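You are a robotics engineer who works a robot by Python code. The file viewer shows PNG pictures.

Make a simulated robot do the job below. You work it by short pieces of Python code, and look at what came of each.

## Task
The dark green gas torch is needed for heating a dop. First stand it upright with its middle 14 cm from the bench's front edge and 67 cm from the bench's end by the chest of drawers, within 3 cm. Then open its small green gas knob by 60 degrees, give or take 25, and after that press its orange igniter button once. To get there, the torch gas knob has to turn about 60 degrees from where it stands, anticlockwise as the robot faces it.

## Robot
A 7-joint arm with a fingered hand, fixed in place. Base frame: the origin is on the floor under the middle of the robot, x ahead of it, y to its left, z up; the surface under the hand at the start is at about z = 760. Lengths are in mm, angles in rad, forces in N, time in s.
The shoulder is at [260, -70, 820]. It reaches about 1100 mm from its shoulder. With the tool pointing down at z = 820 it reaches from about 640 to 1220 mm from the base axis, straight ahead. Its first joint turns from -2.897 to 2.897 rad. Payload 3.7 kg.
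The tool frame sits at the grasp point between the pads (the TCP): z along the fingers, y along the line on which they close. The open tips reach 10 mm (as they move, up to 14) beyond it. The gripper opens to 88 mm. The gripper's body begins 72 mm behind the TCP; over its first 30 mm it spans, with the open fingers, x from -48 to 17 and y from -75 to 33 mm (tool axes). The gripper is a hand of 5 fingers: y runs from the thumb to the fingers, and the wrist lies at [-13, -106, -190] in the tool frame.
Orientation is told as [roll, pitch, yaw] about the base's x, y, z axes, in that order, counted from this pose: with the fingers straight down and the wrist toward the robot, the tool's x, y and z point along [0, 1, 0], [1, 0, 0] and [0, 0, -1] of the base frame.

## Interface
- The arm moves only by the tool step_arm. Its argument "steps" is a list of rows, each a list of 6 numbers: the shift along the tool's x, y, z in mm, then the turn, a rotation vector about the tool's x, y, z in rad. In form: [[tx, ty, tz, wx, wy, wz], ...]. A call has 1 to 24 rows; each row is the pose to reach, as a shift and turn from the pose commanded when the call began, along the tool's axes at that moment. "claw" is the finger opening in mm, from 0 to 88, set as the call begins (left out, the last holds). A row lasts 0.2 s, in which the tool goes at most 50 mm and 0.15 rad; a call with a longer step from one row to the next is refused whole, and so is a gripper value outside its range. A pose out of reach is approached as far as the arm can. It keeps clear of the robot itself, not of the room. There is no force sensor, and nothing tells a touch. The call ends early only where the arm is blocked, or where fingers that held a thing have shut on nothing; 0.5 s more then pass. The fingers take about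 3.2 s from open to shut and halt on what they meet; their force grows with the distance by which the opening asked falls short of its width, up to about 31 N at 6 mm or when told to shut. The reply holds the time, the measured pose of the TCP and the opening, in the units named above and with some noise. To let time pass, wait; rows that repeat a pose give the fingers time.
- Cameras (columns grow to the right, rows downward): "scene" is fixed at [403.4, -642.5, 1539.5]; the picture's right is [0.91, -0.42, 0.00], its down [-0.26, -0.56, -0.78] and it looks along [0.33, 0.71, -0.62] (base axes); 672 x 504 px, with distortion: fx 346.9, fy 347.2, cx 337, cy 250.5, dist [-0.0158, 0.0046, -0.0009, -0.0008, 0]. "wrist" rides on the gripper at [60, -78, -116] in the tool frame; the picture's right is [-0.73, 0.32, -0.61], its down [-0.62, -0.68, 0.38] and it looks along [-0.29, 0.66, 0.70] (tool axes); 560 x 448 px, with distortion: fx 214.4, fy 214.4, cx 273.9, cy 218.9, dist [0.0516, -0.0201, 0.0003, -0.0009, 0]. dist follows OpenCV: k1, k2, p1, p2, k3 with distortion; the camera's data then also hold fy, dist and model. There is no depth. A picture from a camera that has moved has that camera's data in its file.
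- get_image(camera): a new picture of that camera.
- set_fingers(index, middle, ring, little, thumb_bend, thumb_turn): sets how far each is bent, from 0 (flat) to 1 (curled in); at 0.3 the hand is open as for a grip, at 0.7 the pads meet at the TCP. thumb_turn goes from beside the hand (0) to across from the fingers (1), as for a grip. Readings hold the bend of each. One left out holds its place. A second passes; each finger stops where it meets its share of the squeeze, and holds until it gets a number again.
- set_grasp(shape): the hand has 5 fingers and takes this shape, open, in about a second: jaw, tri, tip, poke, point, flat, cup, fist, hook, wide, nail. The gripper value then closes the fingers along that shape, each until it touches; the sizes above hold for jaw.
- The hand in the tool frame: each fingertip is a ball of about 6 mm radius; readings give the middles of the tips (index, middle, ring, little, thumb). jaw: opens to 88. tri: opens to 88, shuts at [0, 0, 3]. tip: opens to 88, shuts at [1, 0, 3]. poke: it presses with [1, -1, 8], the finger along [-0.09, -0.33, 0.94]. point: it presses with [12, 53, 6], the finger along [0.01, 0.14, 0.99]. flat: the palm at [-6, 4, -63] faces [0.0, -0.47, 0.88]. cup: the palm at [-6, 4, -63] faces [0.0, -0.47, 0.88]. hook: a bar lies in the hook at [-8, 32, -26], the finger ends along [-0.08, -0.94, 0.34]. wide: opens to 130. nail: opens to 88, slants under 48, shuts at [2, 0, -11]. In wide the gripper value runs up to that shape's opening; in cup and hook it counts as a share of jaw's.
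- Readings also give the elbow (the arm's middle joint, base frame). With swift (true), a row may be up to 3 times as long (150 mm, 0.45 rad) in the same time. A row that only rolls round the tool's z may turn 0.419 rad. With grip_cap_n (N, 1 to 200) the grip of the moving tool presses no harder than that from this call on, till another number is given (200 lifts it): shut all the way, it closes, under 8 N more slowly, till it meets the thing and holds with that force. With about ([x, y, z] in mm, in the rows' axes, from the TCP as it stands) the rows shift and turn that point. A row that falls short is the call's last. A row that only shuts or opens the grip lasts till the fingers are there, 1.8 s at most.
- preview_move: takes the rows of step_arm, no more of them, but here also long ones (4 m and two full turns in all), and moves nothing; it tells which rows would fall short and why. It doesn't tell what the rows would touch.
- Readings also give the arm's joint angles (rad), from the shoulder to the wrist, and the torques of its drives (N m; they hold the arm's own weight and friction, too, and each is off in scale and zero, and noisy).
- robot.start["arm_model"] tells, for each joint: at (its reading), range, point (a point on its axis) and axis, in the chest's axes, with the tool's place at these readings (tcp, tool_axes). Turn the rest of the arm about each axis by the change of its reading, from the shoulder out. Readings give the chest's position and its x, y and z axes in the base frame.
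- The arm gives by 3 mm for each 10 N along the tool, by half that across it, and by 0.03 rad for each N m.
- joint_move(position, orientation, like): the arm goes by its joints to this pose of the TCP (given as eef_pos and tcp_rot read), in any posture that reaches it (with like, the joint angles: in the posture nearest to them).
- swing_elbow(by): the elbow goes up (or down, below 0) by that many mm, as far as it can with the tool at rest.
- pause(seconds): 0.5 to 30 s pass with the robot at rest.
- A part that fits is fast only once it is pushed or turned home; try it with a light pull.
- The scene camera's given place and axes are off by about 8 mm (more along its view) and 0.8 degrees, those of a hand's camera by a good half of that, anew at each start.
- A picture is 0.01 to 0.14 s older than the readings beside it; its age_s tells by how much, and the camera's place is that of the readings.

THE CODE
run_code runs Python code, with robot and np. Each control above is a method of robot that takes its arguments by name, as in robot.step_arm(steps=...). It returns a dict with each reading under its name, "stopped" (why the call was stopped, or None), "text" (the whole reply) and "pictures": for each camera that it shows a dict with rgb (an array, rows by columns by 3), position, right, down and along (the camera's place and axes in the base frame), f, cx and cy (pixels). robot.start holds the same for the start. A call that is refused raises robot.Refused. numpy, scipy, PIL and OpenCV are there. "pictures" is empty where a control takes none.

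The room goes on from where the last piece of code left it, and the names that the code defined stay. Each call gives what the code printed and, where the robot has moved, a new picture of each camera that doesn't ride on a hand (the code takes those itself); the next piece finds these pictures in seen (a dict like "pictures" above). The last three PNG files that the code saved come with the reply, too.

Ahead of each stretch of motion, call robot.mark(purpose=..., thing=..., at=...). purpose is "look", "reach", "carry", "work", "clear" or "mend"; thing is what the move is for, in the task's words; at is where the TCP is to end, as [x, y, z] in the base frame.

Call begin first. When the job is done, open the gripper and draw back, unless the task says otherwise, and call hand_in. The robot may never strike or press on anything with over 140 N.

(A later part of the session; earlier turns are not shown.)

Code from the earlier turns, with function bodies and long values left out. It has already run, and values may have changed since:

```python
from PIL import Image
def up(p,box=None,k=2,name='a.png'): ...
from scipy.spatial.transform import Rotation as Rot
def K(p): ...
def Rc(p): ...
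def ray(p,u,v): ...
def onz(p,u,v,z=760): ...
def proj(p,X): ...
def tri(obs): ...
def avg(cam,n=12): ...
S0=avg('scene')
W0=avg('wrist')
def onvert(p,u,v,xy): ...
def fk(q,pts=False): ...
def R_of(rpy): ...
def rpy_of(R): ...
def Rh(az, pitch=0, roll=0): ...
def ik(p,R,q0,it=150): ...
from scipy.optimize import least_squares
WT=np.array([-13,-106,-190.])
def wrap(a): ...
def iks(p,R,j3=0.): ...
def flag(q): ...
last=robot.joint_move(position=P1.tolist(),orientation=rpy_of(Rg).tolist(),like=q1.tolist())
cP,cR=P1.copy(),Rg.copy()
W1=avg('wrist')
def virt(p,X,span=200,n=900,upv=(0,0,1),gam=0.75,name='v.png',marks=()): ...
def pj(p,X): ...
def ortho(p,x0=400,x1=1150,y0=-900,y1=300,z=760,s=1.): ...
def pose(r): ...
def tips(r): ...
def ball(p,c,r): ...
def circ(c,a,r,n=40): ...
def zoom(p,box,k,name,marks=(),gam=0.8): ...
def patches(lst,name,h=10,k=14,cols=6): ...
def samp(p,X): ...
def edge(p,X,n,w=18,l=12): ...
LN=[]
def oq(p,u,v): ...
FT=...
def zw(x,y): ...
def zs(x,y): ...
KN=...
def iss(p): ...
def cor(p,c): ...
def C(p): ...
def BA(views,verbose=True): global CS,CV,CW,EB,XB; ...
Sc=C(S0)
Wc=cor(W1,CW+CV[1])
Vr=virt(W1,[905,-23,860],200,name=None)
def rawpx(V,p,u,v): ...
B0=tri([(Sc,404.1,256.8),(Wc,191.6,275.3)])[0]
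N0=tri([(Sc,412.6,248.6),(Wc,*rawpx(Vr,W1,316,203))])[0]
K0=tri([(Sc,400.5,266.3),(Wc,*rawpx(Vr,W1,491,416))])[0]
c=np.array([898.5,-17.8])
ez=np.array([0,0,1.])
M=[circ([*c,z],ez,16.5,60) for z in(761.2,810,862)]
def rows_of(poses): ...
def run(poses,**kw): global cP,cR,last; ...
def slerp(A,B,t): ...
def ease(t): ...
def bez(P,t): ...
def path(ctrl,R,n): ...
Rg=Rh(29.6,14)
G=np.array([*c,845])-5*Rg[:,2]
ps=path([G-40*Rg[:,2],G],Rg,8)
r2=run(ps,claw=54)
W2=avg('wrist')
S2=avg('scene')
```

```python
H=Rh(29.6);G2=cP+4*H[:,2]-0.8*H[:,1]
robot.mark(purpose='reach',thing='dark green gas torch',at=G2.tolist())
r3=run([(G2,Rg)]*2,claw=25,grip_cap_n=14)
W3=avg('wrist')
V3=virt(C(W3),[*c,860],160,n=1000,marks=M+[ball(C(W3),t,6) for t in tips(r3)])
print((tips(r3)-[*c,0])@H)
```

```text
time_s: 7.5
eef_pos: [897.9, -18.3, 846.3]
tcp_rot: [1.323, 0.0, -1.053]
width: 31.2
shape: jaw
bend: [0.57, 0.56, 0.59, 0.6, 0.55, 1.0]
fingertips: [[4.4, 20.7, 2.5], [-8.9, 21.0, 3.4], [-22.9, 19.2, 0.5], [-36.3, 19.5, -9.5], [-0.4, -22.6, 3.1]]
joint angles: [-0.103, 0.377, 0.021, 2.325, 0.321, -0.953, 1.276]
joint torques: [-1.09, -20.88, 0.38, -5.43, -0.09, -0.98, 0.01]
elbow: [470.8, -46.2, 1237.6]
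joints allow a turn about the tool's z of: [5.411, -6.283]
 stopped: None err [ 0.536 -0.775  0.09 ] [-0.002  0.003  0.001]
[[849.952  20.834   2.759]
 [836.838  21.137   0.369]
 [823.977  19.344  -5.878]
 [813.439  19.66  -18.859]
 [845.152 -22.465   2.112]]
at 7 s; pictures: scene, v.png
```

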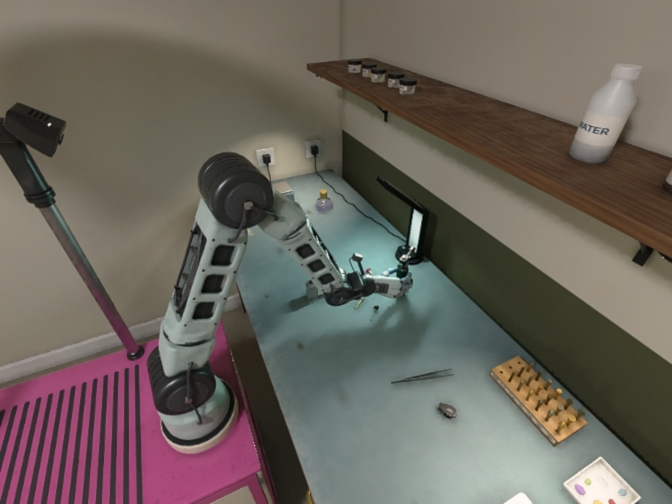

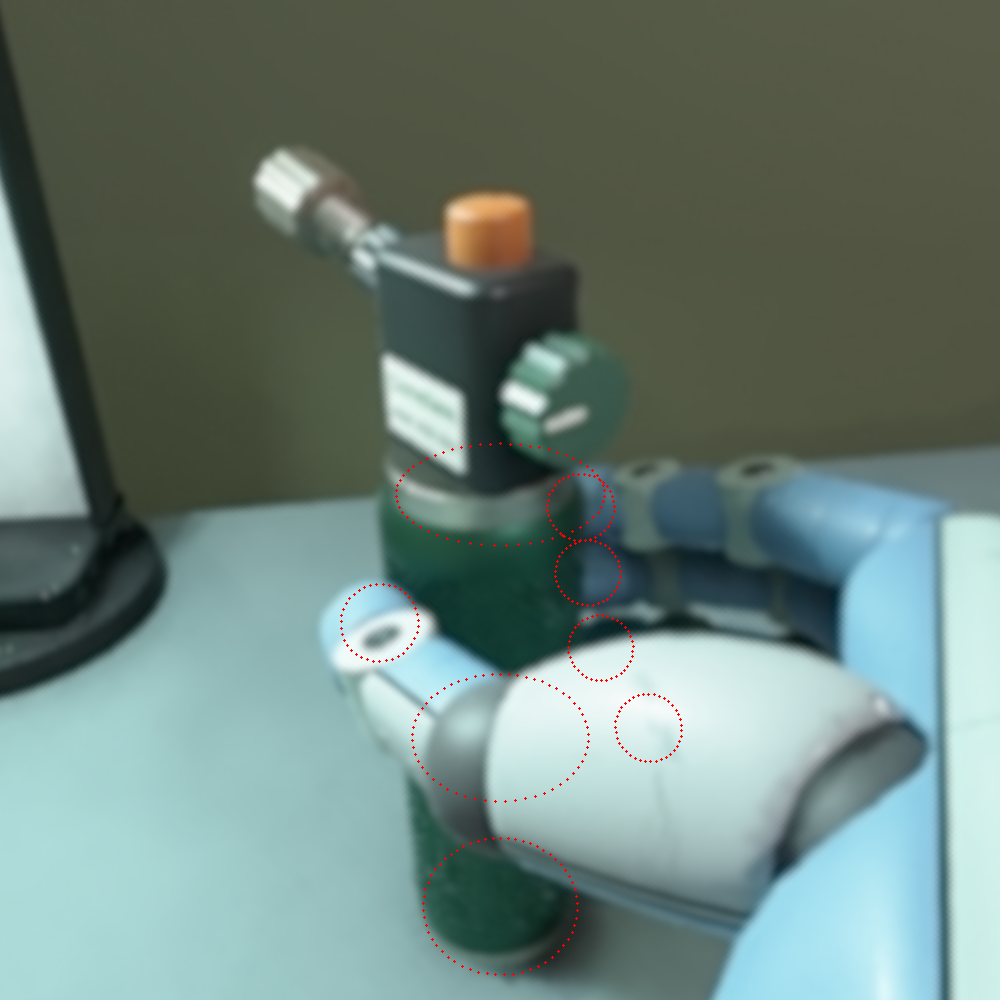

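```python
AZ=-70;TG=np.array([591,-86.])
robot.mark(purpose='carry',thing='dark green gas torch',at=[591,-85,846])
r4=run(path([cP+[0,0,30],cP+[-12,-4,46]],cR,4))
W4=avg('wrist');S4=avg('scene')
M4=[m+(cP-G2) for m in M]
V4=virt(C(W4),cP+[0,0,14],160,n=900,marks=M4)
virt(C(S4),cP,200,n=800,name='s.png',marks=M4)
```

```text
time_s: 8.7
eef_pos: [885.1, -20.3, 891.7]
tcp_rot: [1.323, 0.002, -1.053]
width: 27.5
shape: jaw
bend: [0.57, 0.57, 0.59, 0.63, 0.55, 1.0]
fingertips: [[5.8, 19.4, 3.9], [-9.0, 19.7, 3.4], [-22.6, 18.2, 0.1], [-37.1, 16.3, -10.4], [-0.2, -21.1, 2.1]]
joint angles: [-0.103, 0.264, 0.017, 2.332, 0.344, -0.853, 1.237]
joint torques: [-0.36, -18.5, -0.03, -6.81, -0.17, -1.35, 0.12]
elbow: [419.3, -52.9, 1257.6]
joints allow a turn about the tool's z of: [5.236, -5.236]
 stopped: None err [-0.264  1.225 -0.51 ] [0.    0.004 0.001]
at 9 s; pictures: scene, v.png, s.png
```

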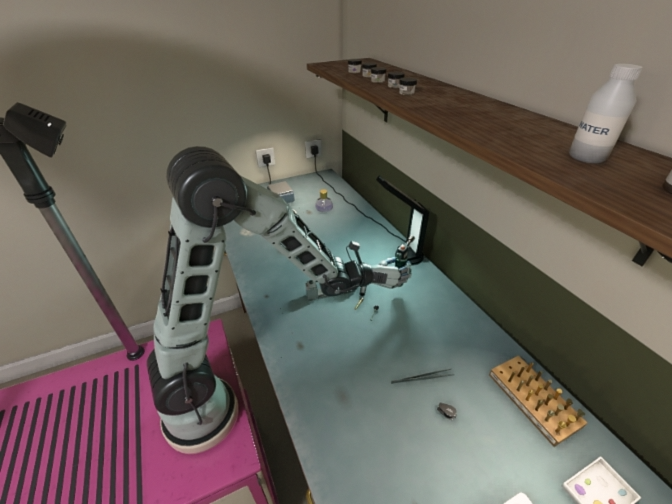

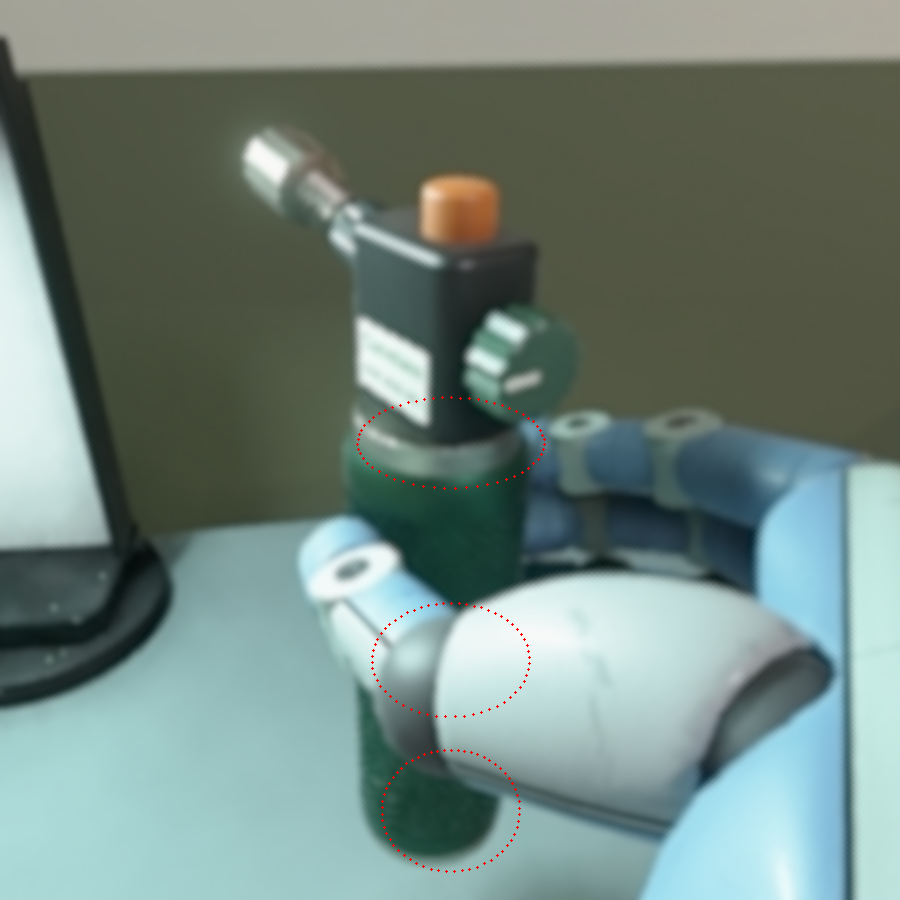

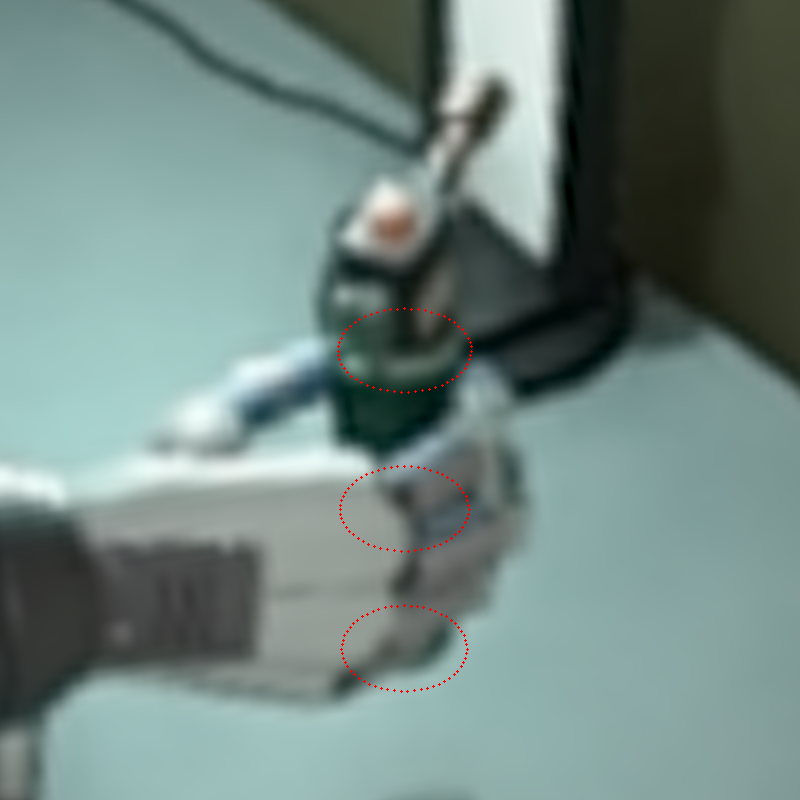

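```python
Rp=Rh(AZ,14);PA=np.array([591,-86,872.])
ps=path([[800,-50,905],[680,-95,900],PA],Rp,19)
for p,R in ps[::2]:
    W=p+R@WT;print(p,W,np.linalg.norm(W-[260,-70,820]).round())
pv=robot.preview_move(steps=rows_of(ps))['text'];print(pv)
if pv.startswith('every row'):
    r5=run(ps)
    W5=avg('wrist');S5=avg('scene')
    up(W5,None,2,'w.png')
    M5=[circ([591,-86,z+26],ez,16,60) for z in(761.2,810,862)]
    V5=virt(C(W5),cP+[0,0,14],160,n=900,marks=M5)
    virt(C(S5),cP,220,n=900,name='s.png',marks=M5)
```

```text
[880.417 -23.18  892.926] [665.132 -16.451 926.277] 422.0
[861.614 -29.532 895.217] [648.767   3.461 928.569] 410.0
[832.173 -39.474 897.612] [628.801  31.467 930.963] 398.0
[794.17  -51.865 898.859] [611.512  62.279 932.21 ] 392.0
[750.772 -64.777 898.005] [601.365  90.369 931.356] 393.0
[706.059 -75.926 894.645] [599.731 111.39  927.996] 400.0
[664.372 -83.475 889.074] [604.91  123.545 922.425] 409.0
[629.548 -86.821 882.315] [613.4   127.962 915.666] 416.0
[604.436 -86.948 875.989] [621.525 127.762 909.341] 422.0
[591. -86. 872.] [626.478 126.448 905.351] 424.0
every row is in reach
fingertips at the last pose, as now bent (base frame): [[574.0, -98.0, 876.0], [572.0, -94.0, 863.0], [572.0, -87.0, 850.0], [570.0, -74.0, 840.0], [611.0, -81.0, 872.0]]
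time_s: 12.9
eef_pos: [590.8, -85.7, 870.1]
tcp_rot: [1.328, -0.001, -2.793]
width: 27.3
shape: jaw
bend: [0.57, 0.57, 0.59, 0.63, 0.55, 1.0]
fingertips: [[5.8, 19.4, 3.9], [-9.0, 19.7, 3.4], [-22.6, 18.2, 0.1], [-37.1, 16.3, -10.4], [0.9, -22.5, 1.6]]
joint angles: [-0.44, 0.312, 0.061, 2.339, 2.377, -1.745, 1.098]
joint torques: [-0.69, -17.94, 0.03, -3.97, -0.41, -1.18, 0.06]
elbow: [427.1, 6.2, 1252.0]
joints allow a turn about the tool's z of: [1.92, -1.222]
 stopped: None err [-0.2  0.3 -1.9] [-0.002  0.    -0.   ]
at 13 s; pictures: scene, w.png, v.png, s.png
```

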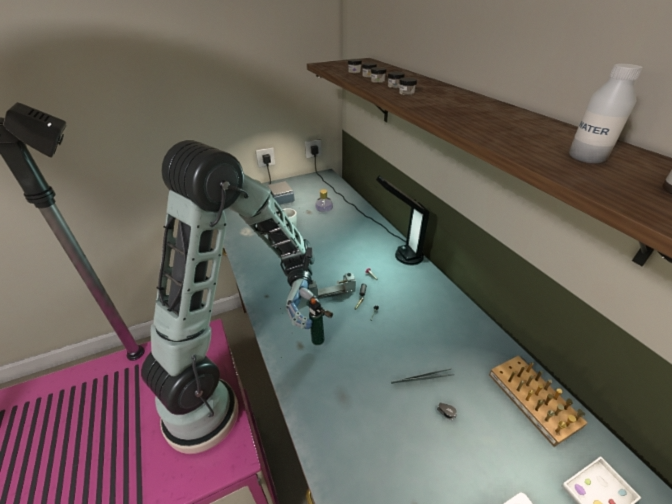

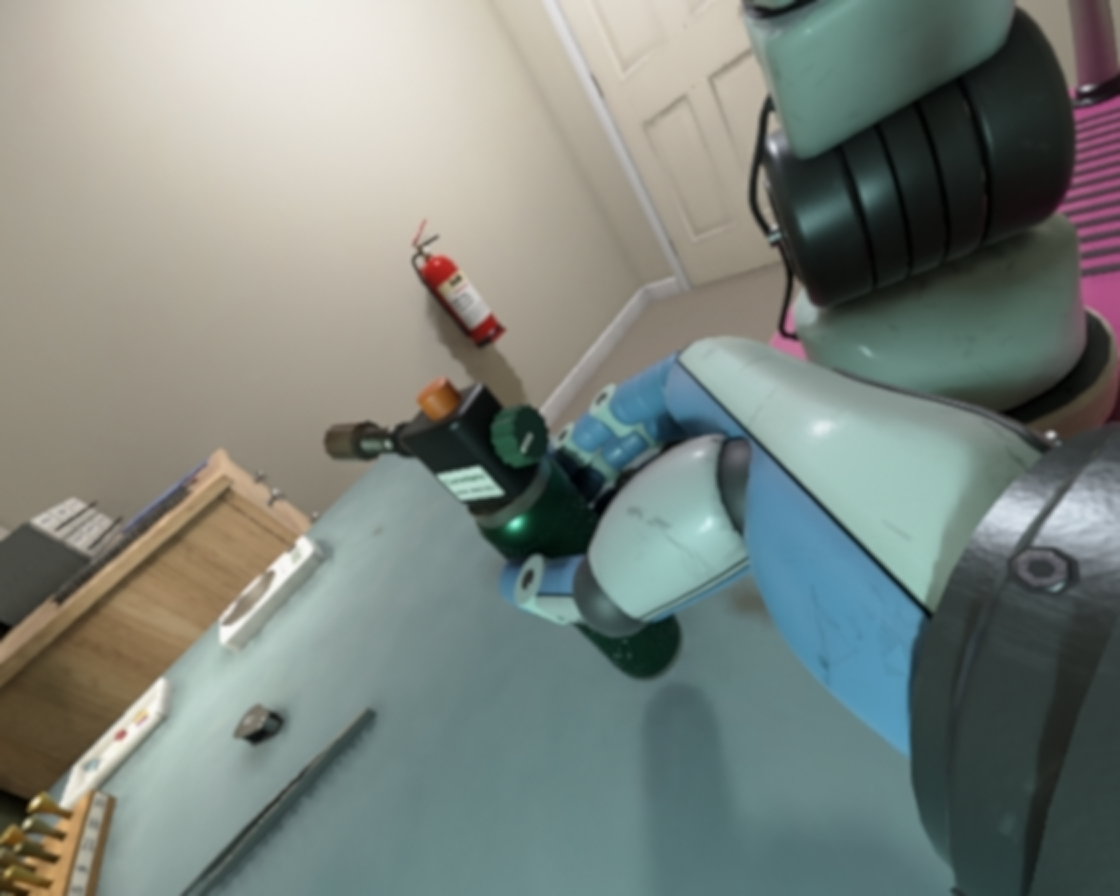

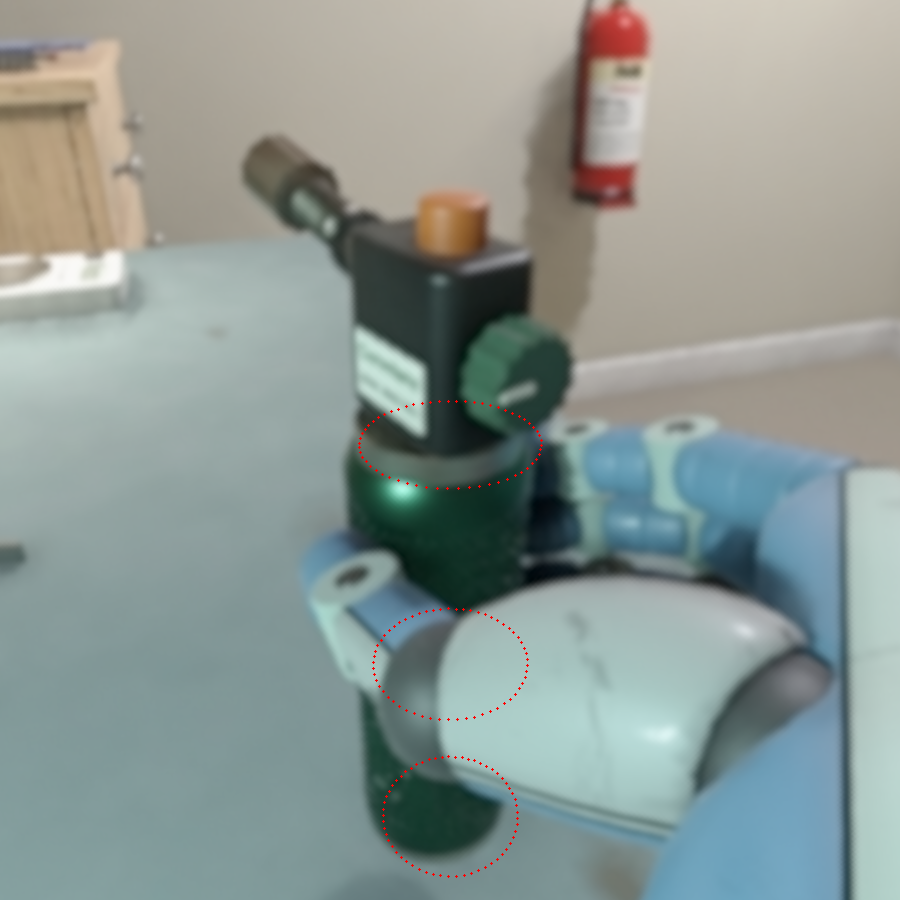

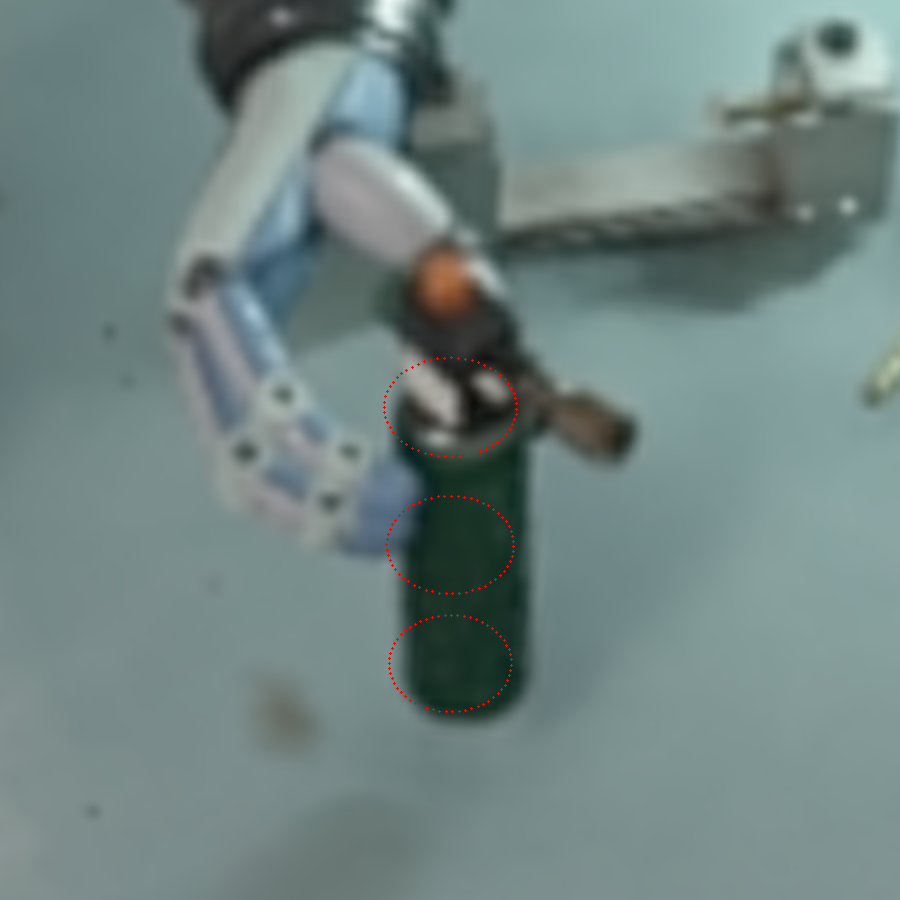

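```python
L=[]
for i in(8,11,12,14,15):L.append((W5,*pj(C(W5),XB[i])[0]))
L+=[(W5,188.5,264.7),oq(W0,986,847)]
for i in(9,11,13,15):L.append((W2,*pj(C(W2),XB[i])[0]))
L.append((W2,*pj(C(W2),K0)[0]));L.append((W1,*pj(C(W1),K0)[0]))
L+=[(W5,60,367.6),(W2,512.3,13),(W1,399.5,102),(S0,611.2,502)]
patches(L,'p.png',k=11)
Image.fromarray(np.vstack([ortho(C(p),y1=100,s=1.,z=EB[0])[:,350:] for p in(W5,)])).save('o.png')
for p,xs in((W5,(560,620,860,890)),(W1,(850,880,1055)),(W0,(610,650))):
    print([edge(C(p),[x,-755,EB[0]],[0,1,0],w=25)[1].round(1) for x in xs])
```

```text
[np.float64(-740.9), np.float64(-740.9), np.float64(-739.2), np.float64(-738.1)]
[np.float64(-752.0), np.float64(-751.3), np.float64(-753.4)]
[np.float64(-754.2), np.float64(-753.6)]
at 13 s; pictures: p.png, o.png
```

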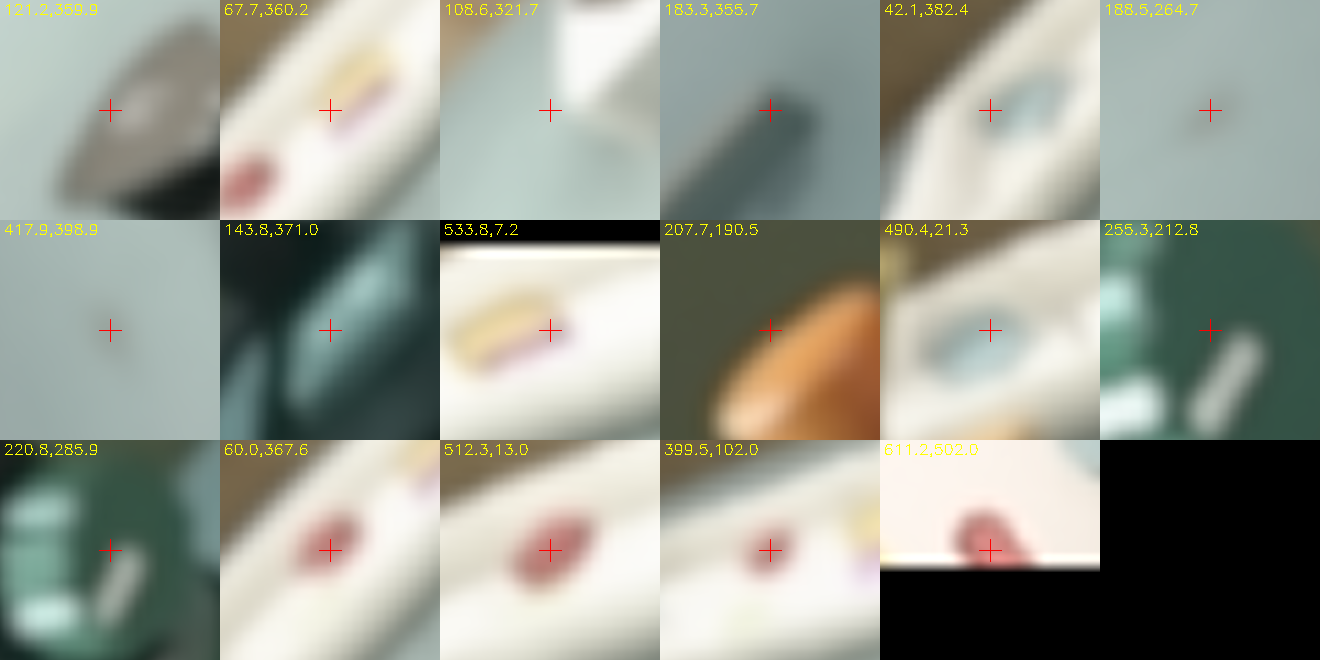

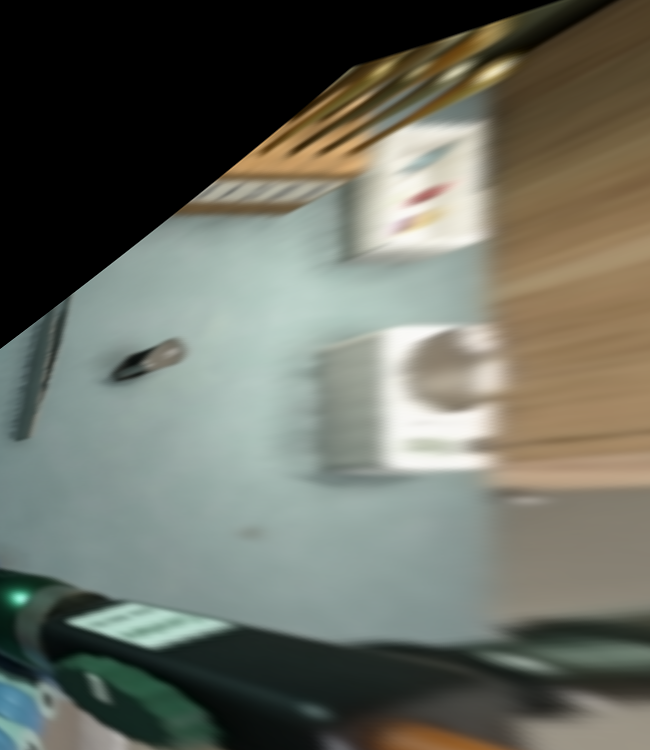

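```python
FT[8][0].append((W5,123.3,359.4));FT[11][0].extend([(W5,70.8,359.7),(W2,530.3,8.6)]);FT[12][0].append((W5,110.5,321));FT[14][0].append((W5,185.3,354.3));FT[15][0].extend([(W5,45.2,382),(W2,488.7,22.6)])
FT[9][0].append((W2,145.3,370));FT[13][0].append((W2,209.8,192.6))
FT.append(([(W5,188.7,264.8),(W0,418.1,399.2)],True,.7))
FT.append(([(W5,59.9,367.2),(W2,512.4,13.2),(W1,399.3,102.2),(S0,611.5,502)],False,.5))
FT.append(([(W2,256.7,217.6),(W1,221.7,289.2)],False,.4))
for x in(560,620,860,890):LN.append(('right',W5,pj(C(W5),edge(C(W5),[x,-745,EB[0]],[0,1,0],w=25))[0]))
for y in(-150,-200,-250,250,300):LN.append(('back',W2,pj(C(W2),edge(C(W2),[1081,y,EB[0]],[1,0,0],w=14))[0]))
VW=[W0,W1,W2,W5];BA(VW);print(XB[13],XB[-1])
```

```text
[-1.2 -0.5  0.6]
[0.2 0.1 1. ]
[-0.1  0.3  0.3]
[-0.8 -1.9  0.1]
[0.3]
[ 0.1  0.2 -0.2 -0.  -0.2 -0.1  0.3  0.1  0.9 -0.2 -0.1 -0.1 -0.4  0.3 -1.2 -0.1  0.7  0.  -0.1  0.  -0.1 -0.2 -0.9  0.2]
[-0.1  0.   0.  -0.  -0. ]
[ 0.1 -0.  -0.   0.   0. ]
[ 0.4  0.3 -0.1  0.1  0. ]
[-0.2 -0.2  0.1  0.  -0. ]
[ 0.1 -0.1  0.   0.1 -0. ]
[ 0.5 -0.9  0.3  0.9 -0.1]
[ 0. -0.  0.  0.]
[-0.7  0.3 -0.1 -0.1]
[ 0.1 -0.3 -0.4 -0.1  0.5 -0.3]
[ 0.1  0.1  0.1 -0.  -0.1  0. ]
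[-0.   0.1 -0.1 -0. ]
[ 0.3 -0.1 -0.2  0.2 -0.7  0.5  2.9  0.2]
[ 0.5 -0.4  0.4 -0.1  0.3  0.4]
[ 0.3  0.8  0.8  0.2 -0.5 -0.1]
[-0.1 -0.  -0.  -0.1  0.1  0.4  0.1  0.2]
[ 0.1 -0.1 -0.1  0.  -0.   0.   0.2  0. ]
[-0.2  0.4 -0.3  0.6  0.1]
[-0.1 -0.4 -0.8 -0.2  0.2  0.2 -0.4  0.3]
[ 0.  0. -0. -0.]
[0.2 0.5]
[ 0.2 -0.7]
[-0.6  0.3]
[ 0.2 -1.2]
[-1.1 -0.1]
[-0.6 -0.3]
[ 0.3  0.4  0.2  0.2  0.1  0.  -0.2  0.1  0.1  0.1 -0.2  0.2  0.2  0.2  0.  -0.1 -0.3 -0.2 -0.  -0.2 -0.2 -0.5 -0.5  0.9  1.   0.7 -0.   0.2  0.2  0.2 -0.1
 -0.1  0.1 -0.2 -0.   0.   0.1 -0.3  0.2 -0.1  0.1  0.1 -1.1 -0.2  0.5  0.8 -3.6]
rms 0.5095765502688441 3.5515442879486034
[-5.769 -2.606  5.094  0.002  0.001  0.009] [3.37  3.217 3.363 0.003 0.003 0.003]
[-0.331  1.028  1.584 -0.004 -0.01   0.   ] [0.542 0.575 1.061 0.002 0.002 0.001]
[ 760.936 1082.493  448.076  897.359 -748.251] [1.607 2.701 1.088 2.88  5.923]
[[ 0.041  0.12  -0.138 -0.    -0.    -0.   ]
 [ 0.231  0.081  0.615 -0.    -0.    -0.   ]
 [-0.287  0.224 -0.868 -0.     0.001  0.   ]
 [-0.072  0.026 -0.077 -0.    -0.002  0.   ]]
[897.698 -19.263 907.076] [877.222 -25.9   884.025]
at 13 s; pictures: none, as the robot has not moved
```

```python
Hh=Rh(29.6)
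def cyl(base,axis,r=15.7,hs=(0,50,100)):return [circ(np.array(base)+h*np.array(axis),axis,r,60) for h in hs]
# torch frame: a along nozzle, l left, u up
c0=np.array([900,-17.6,761.])
def TR(az,pit=0,rol=0):return Rot.from_euler('ZYX',[az,pit,rol],degrees=True).as_matrix()
def model(base,R,kn=(-24.3,0,123.),bt=(-3,0,146.)):
    b=np.array(base,float);k=b+R@kn
    return cyl(b,R[:,2],hs=(0,100))+[circ(k,R[:,0],8.3),circ(k+7*R[:,0],R[:,0],8.3),circ(b+R@bt,R[:,2],6),np.array([b+R@[a,0,130+(a-15)*.27] for a in np.linspace(15,62,12)])]
m=model(c0,TR(25))
a=virt(C(W2),[*c,850],180,n=800,marks=m,name=None);b=virt(C(W1),[*c,845],180,n=800,marks=m,name=None)
Image.fromarray(np.hstack([a['rgb'],b['rgb']])).save('v.png')
m=model([596,-91,785],TR(-73,-3,0))
a=virt(C(W5),cP,180,n=800,marks=m,name=None);b=virt(C(S5),cP,180,n=800,marks=m,name=None)
Image.fromarray(np.hstack([a['rgb'],b['rgb']])).save('s.png')
```

```text
at 13 s; pictures: v.png, s.png
```

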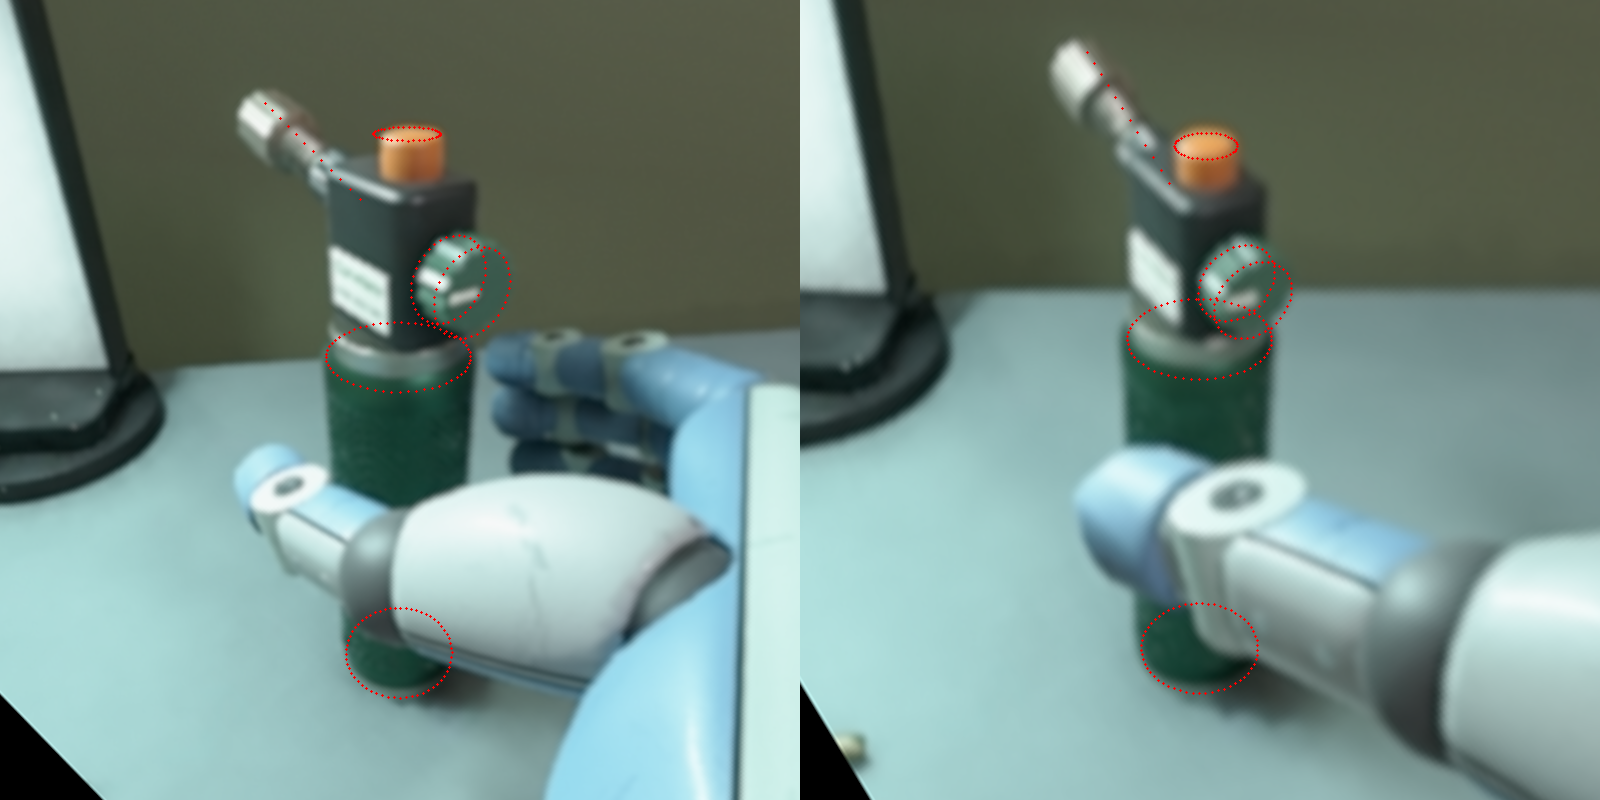

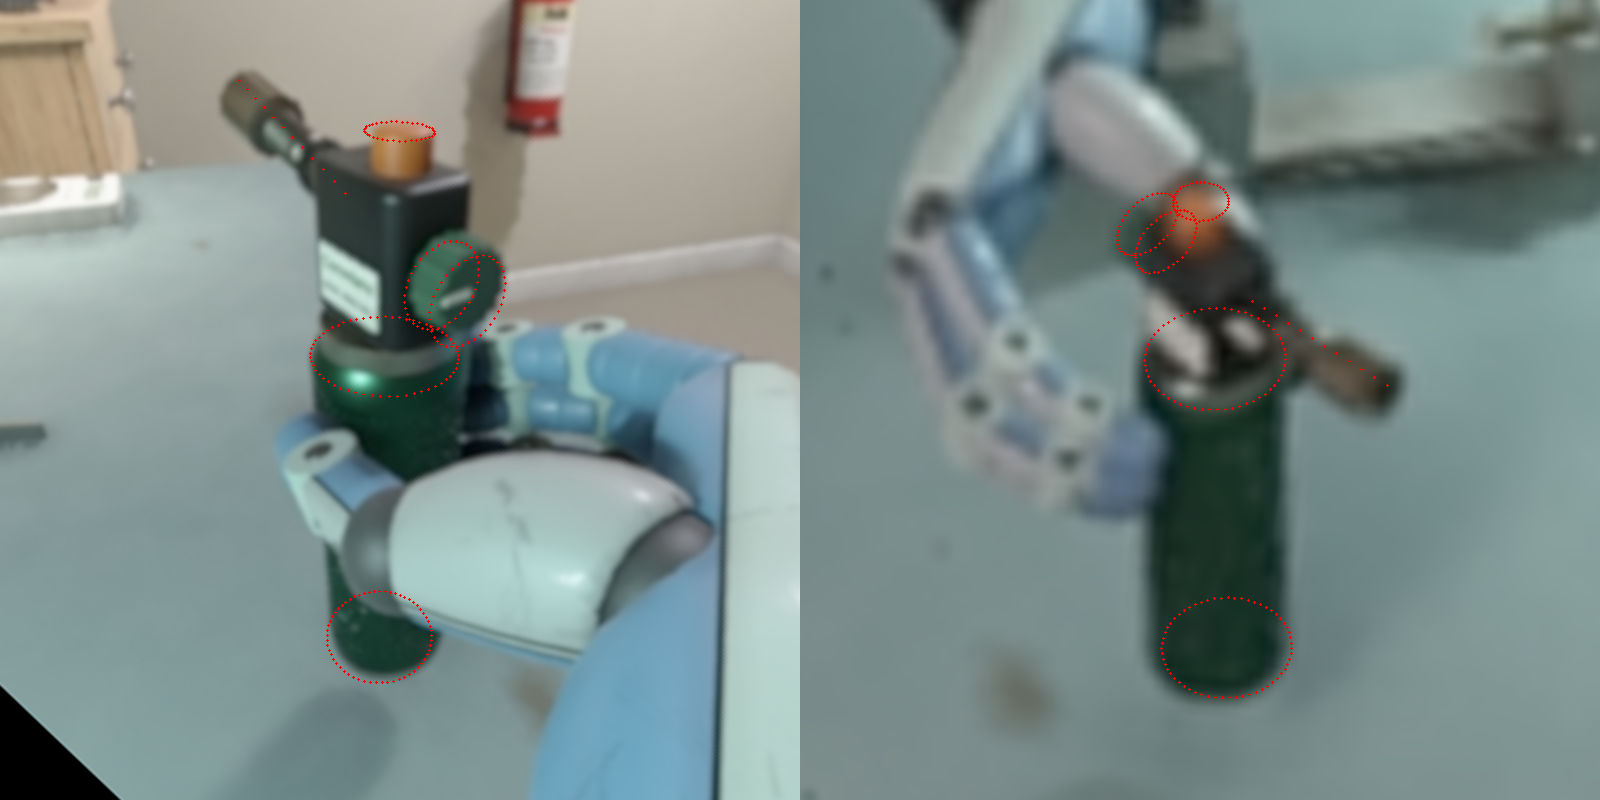

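```python
PB=np.array([586.5,-79,845.3]);Rp=Rh(AZ,16)
robot.mark(purpose='carry',thing='dark green gas torch',at=PB.tolist())
r6=run(path([PB+[0,0,10],PB],Rp,5))
W6=avg('wrist');S6=avg('scene')
m=model([588.5,-82,761],TR(-73))
def two(Wp,Sp,X,m,span=180,name='v.png',gam=.75):
    a=virt(C(Wp),X,span,n=800,marks=m,name=None,gam=gam);b=virt(C(Sp),X,span,n=800,marks=m,name=None,gam=gam)
    Image.fromarray(np.hstack([a['rgb'],b['rgb']])).save(name);return a,b
_=two(W6,S6,cP,m)
```

```text
time_s: 14.3
eef_pos: [586.3, -78.1, 846.8]
tcp_rot: [1.293, -0.004, -2.793]
width: 27.3
shape: jaw
bend: [0.57, 0.58, 0.59, 0.63, 0.56, 1.0]
fingertips: [[5.8, 19.4, 3.9], [-9.0, 19.7, 3.4], [-22.6, 18.2, 0.1], [-37.1, 16.3, -10.4], [-0.1, -22.1, 2.6]]
joint angles: [-0.447, 0.353, 0.072, 2.349, 2.409, -1.696, 1.122]
joint torques: [-0.88, -18.95, 0.25, -3.96, -0.2, -1.23, 0.04]
elbow: [441.5, 20.4, 1245.0]
joints allow a turn about the tool's z of: [1.745, -1.222]
 stopped: None err [-0.2  0.9  1.5] [-0.003  0.003 -0.   ]
at 14 s; pictures: scene, v.png
```

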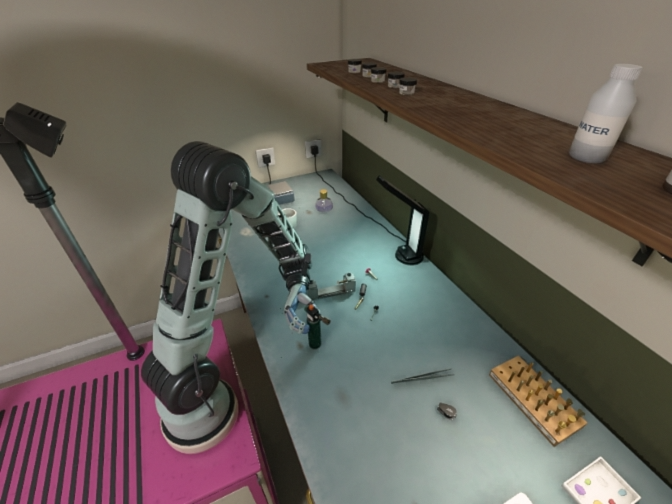

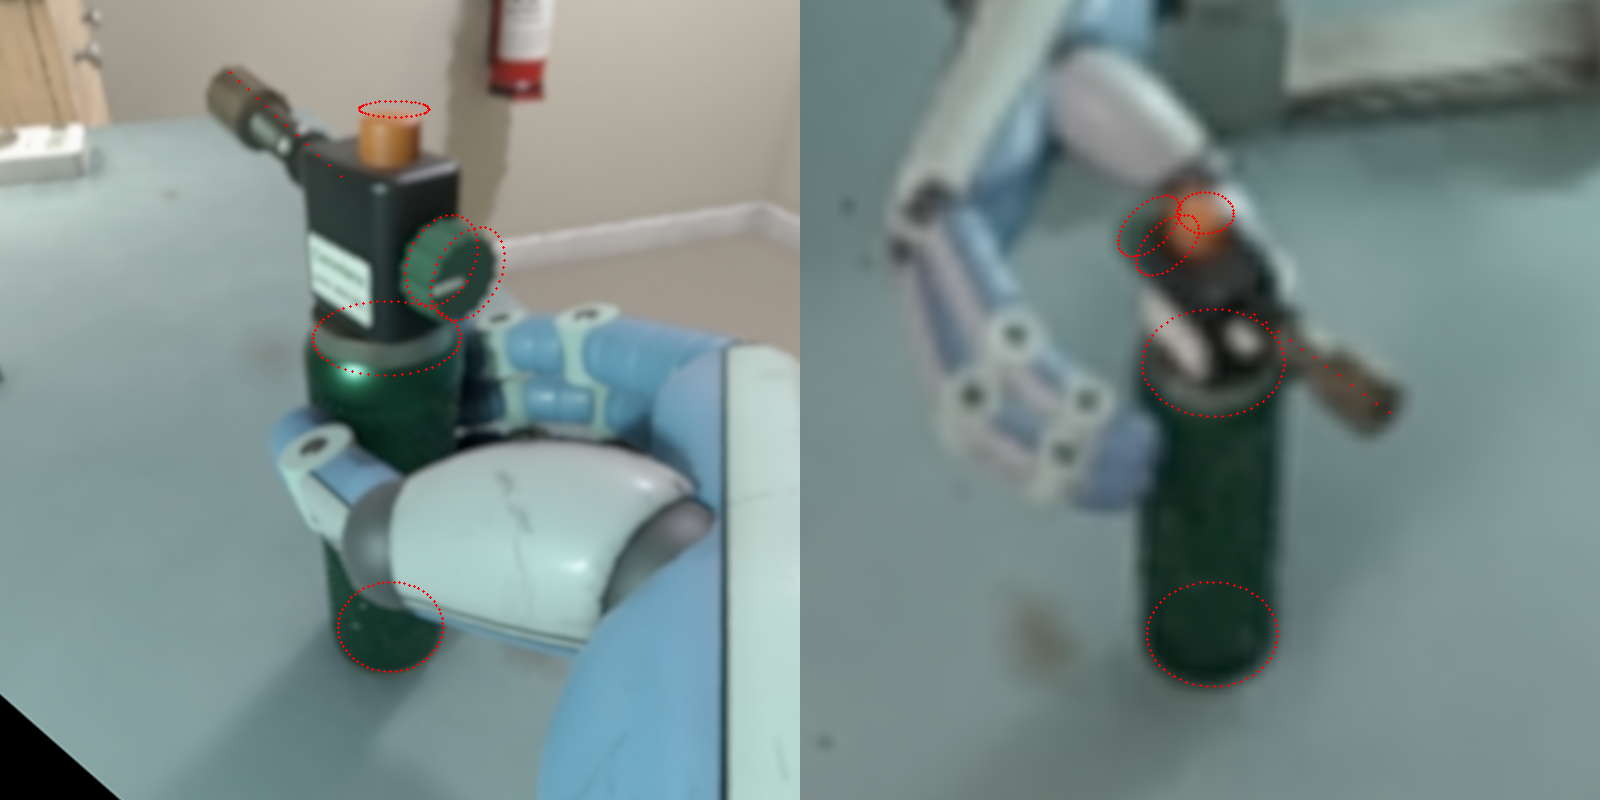

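```python
robot.mark(purpose='clear',thing='dark green gas torch',at=(cP+[0,0,-1]).tolist())
r7=run([(cP+[0,0,-1.],cR)]*4,claw=56)
W7=avg('wrist');S7=avg('scene')
_=two(W7,S7,cP,m)
```

```text
time_s: 15.6
eef_pos: [584.7, -79.5, 845.5]
tcp_rot: [1.293, -0.004, -2.793]
width: 57.4
shape: jaw
bend: [0.44, 0.45, 0.45, 0.45, 0.44, 1.0]
fingertips: [[6.0, 33.9, 4.8], [-8.5, 33.7, 2.8], [-23.2, 34.2, 0.4], [-35.9, 34.8, -10.8], [0.6, -35.1, 3.2]]
joint angles: [-0.447, 0.354, 0.072, 2.353, 2.409, -1.693, 1.124]
joint torques: [-0.66, -17.96, -0.02, -3.52, -0.16, -0.87, 0.05]
elbow: [441.0, 22.1, 1240.6]
joints allow a turn about the tool's z of: [1.745, -1.222]
 stopped: None err [-1.8 -0.5  1.2] [-0.003  0.003 -0.   ]
at 16 s; pictures: scene, v.png
```

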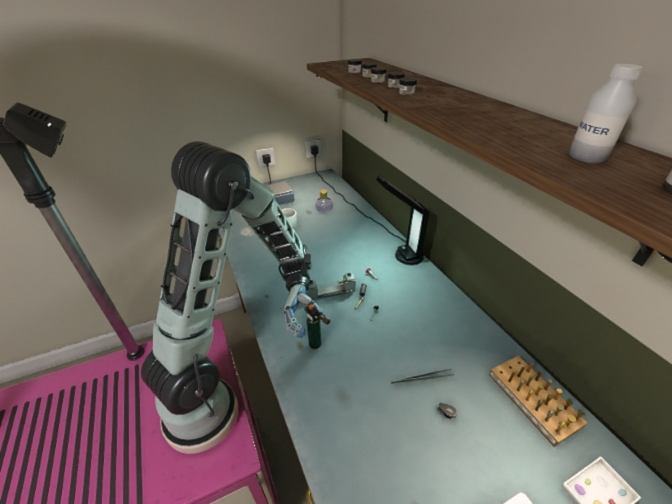

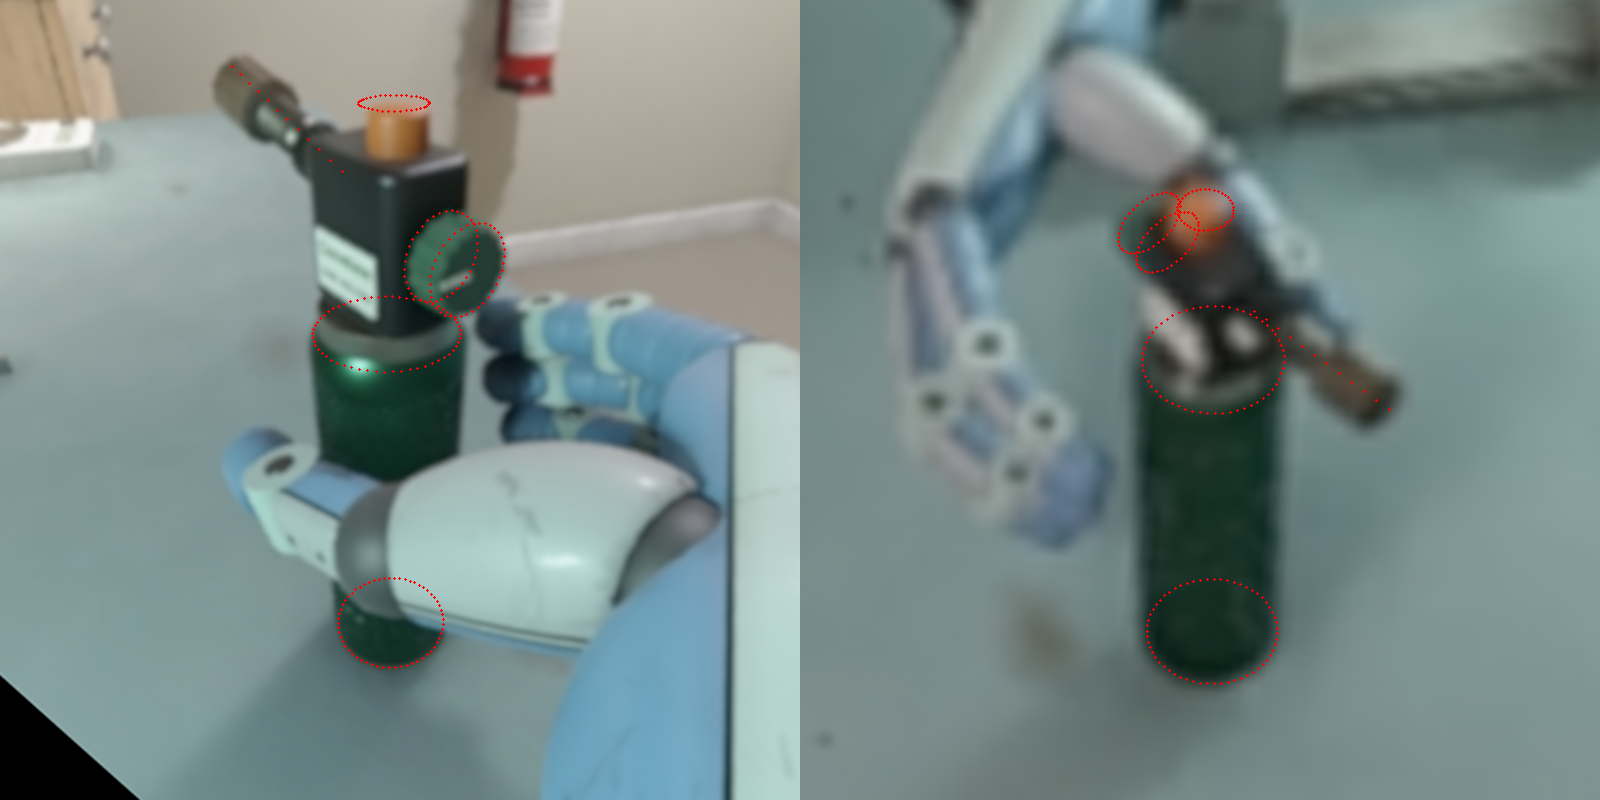

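```python
print(np.array([robot.get_image(camera='wrist')['pictures']['wrist']['position'] for i in range(4)]))
TB=np.array([588.2,-82,761]);TAZ=-73.
ax=TR(TAZ)[:,0];KP=TB+[0,0,123]-22*ax;GP=np.array([-1.8,0.3,3.3])
Rk=Rh(TAZ,0,68);PK=KP-20*ax-Rk@GP
n=12;ps=[]
for i in range(1,n+1):
    t=i/n;s=ease(min(1,t*1.15));u=ease(np.clip((t-.1)/.9,0,1))*.5+.5*np.clip((t-.1)/.9,0,1)
    ps.append((bez([cP,cP-42*ax,PK-8*ax-[0,0,10],PK],s),slerp(cR,Rk,u)))
ft=np.array(last['fingertips']);ft[:,1]*=.8
for p,R in ps:
    T=(p+ft@R.T-TB)@TR(TAZ);print(p,(p+R@WT),np.hypot(T[:,0],T[:,1]).round(),np.linalg.norm(T-[-21,0,123],axis=1).round())
pv=robot.preview_move(steps=rows_of(ps))['text'];print(pv)
print(robot.preview_move(steps=rows_of(ps+[(KP-Rh(TAZ,0,r)@GP,Rh(TAZ,0,r)) for r in(68,50,30,5)]))['text'])
```

```text
[[626.7  37.7 934.7]
 [626.7  37.7 934.7]
 [626.7  37.7 934.7]
 [626.7  37.7 934.7]]
[584.956 -73.965 844.468] [620.872 137.281 884.343] [28. 28. 31. 40. 28.] [49. 58. 69. 77. 50.]
[582.469 -65.926 845.536] [618.104 144.617 889.199] [29. 31. 35. 45. 31.] [47. 56. 68. 78. 46.]
[579.634 -56.891 848.278] [614.369 152.534 897.67 ] [34. 36. 40. 51. 36.] [45. 55. 68. 79. 42.]
[576.975 -48.595 853.002] [609.963 159.477 908.887] [40. 42. 45. 57. 42.] [45. 54. 66. 79. 37.]
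[574.866 -42.21  859.359] [605.085 164.324 922.092] [46. 47. 50. 61. 46.] [44. 53. 64. 78. 34.]
[573.488 -38.241 866.46 ] [599.868 166.641 935.975] [49. 50. 52. 64. 48.] [43. 50. 60. 74. 32.]
[572.841 -36.583 873.211] [594.403 166.613 949.049] [50. 50. 52. 64. 49.] [41. 46. 55. 70. 32.]
[572.774 -36.675 878.695] [588.773 164.886 960.073] [50. 49. 51. 63. 48.] [39. 42. 51. 65. 33.]
[573.043 -37.706 882.452] [583.076 162.347 968.377] [48. 47. 49. 61. 46.] [37. 39. 46. 61. 34.]
[573.371 -38.817 884.514] [577.451 159.919 973.913] [46. 44. 47. 60. 44.] [35. 36. 44. 58. 35.]
[573.467 -39.134 884.952] [572.045 158.52  976.798] [45. 43. 46. 60. 43.] [34. 35. 42. 57. 35.]
[573.467 -39.134 884.952] [567.416 157.697 978.364] [44. 43. 46. 60. 43.] [34. 35. 42. 56. 35.]
every row is in reach
fingertips at the last pose, as now bent (base frame): [[557.0, -48.0, 856.0], [570.0, -43.0, 850.0], [582.0, -37.0, 845.0], [590.0, -24.0, 839.0], [587.0, -38.0, 917.0]]
every row is in reach
fingertips at the last pose, as now bent (base frame): [[549.0, -72.0, 889.0], [550.0, -70.0, 874.0], [550.0, -67.0, 860.0], [548.0, -58.0, 847.0], [615.0, -51.0, 889.0]]
at 16 s; pictures: scene
```

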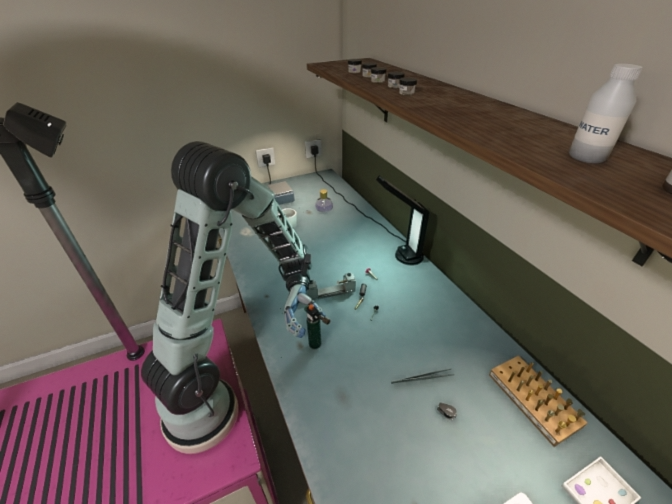

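```python
robot.mark(purpose='reach',thing='small green gas knob',at=(KP-Rk@GP).tolist())
r8=run(ps,claw=46)
W8=avg('wrist');S8=avg('scene')
m=model(TB,TR(TAZ))
_=two(W8,S8,KP,m+[ball(C(W8),t,6) for t in tips(r8)],span=130)
up(W8,None,2,'w.png')
```

```text
time_s: 18.6
eef_pos: [574.1, -38.7, 886.8]
tcp_rot: [1.574, 1.188, -2.843]
width: 45.5
shape: jaw
bend: [0.49, 0.49, 0.49, 0.49, 0.51, 1.0]
fingertips: [[4.4, 29.2, 4.0], [-8.3, 29.6, 2.1], [-22.9, 28.2, 0.5], [-35.3, 30.8, -11.7], [-0.7, -29.1, 2.6]]
joint angles: [-0.588, 0.11, 0.054, 2.363, 2.386, -1.435, 2.145]
joint torques: [-0.4, -12.69, -0.02, -5.49, -0.3, -0.61, -0.02]
elbow: [336.1, -20.4, 1280.2]
joints allow a turn about the tool's z of: [0.873, -2.618]
 stopped: None err [0.633 0.434 1.848] [-0.001 -0.001 -0.001]
at 19 s; pictures: scene, v.png, w.png
```

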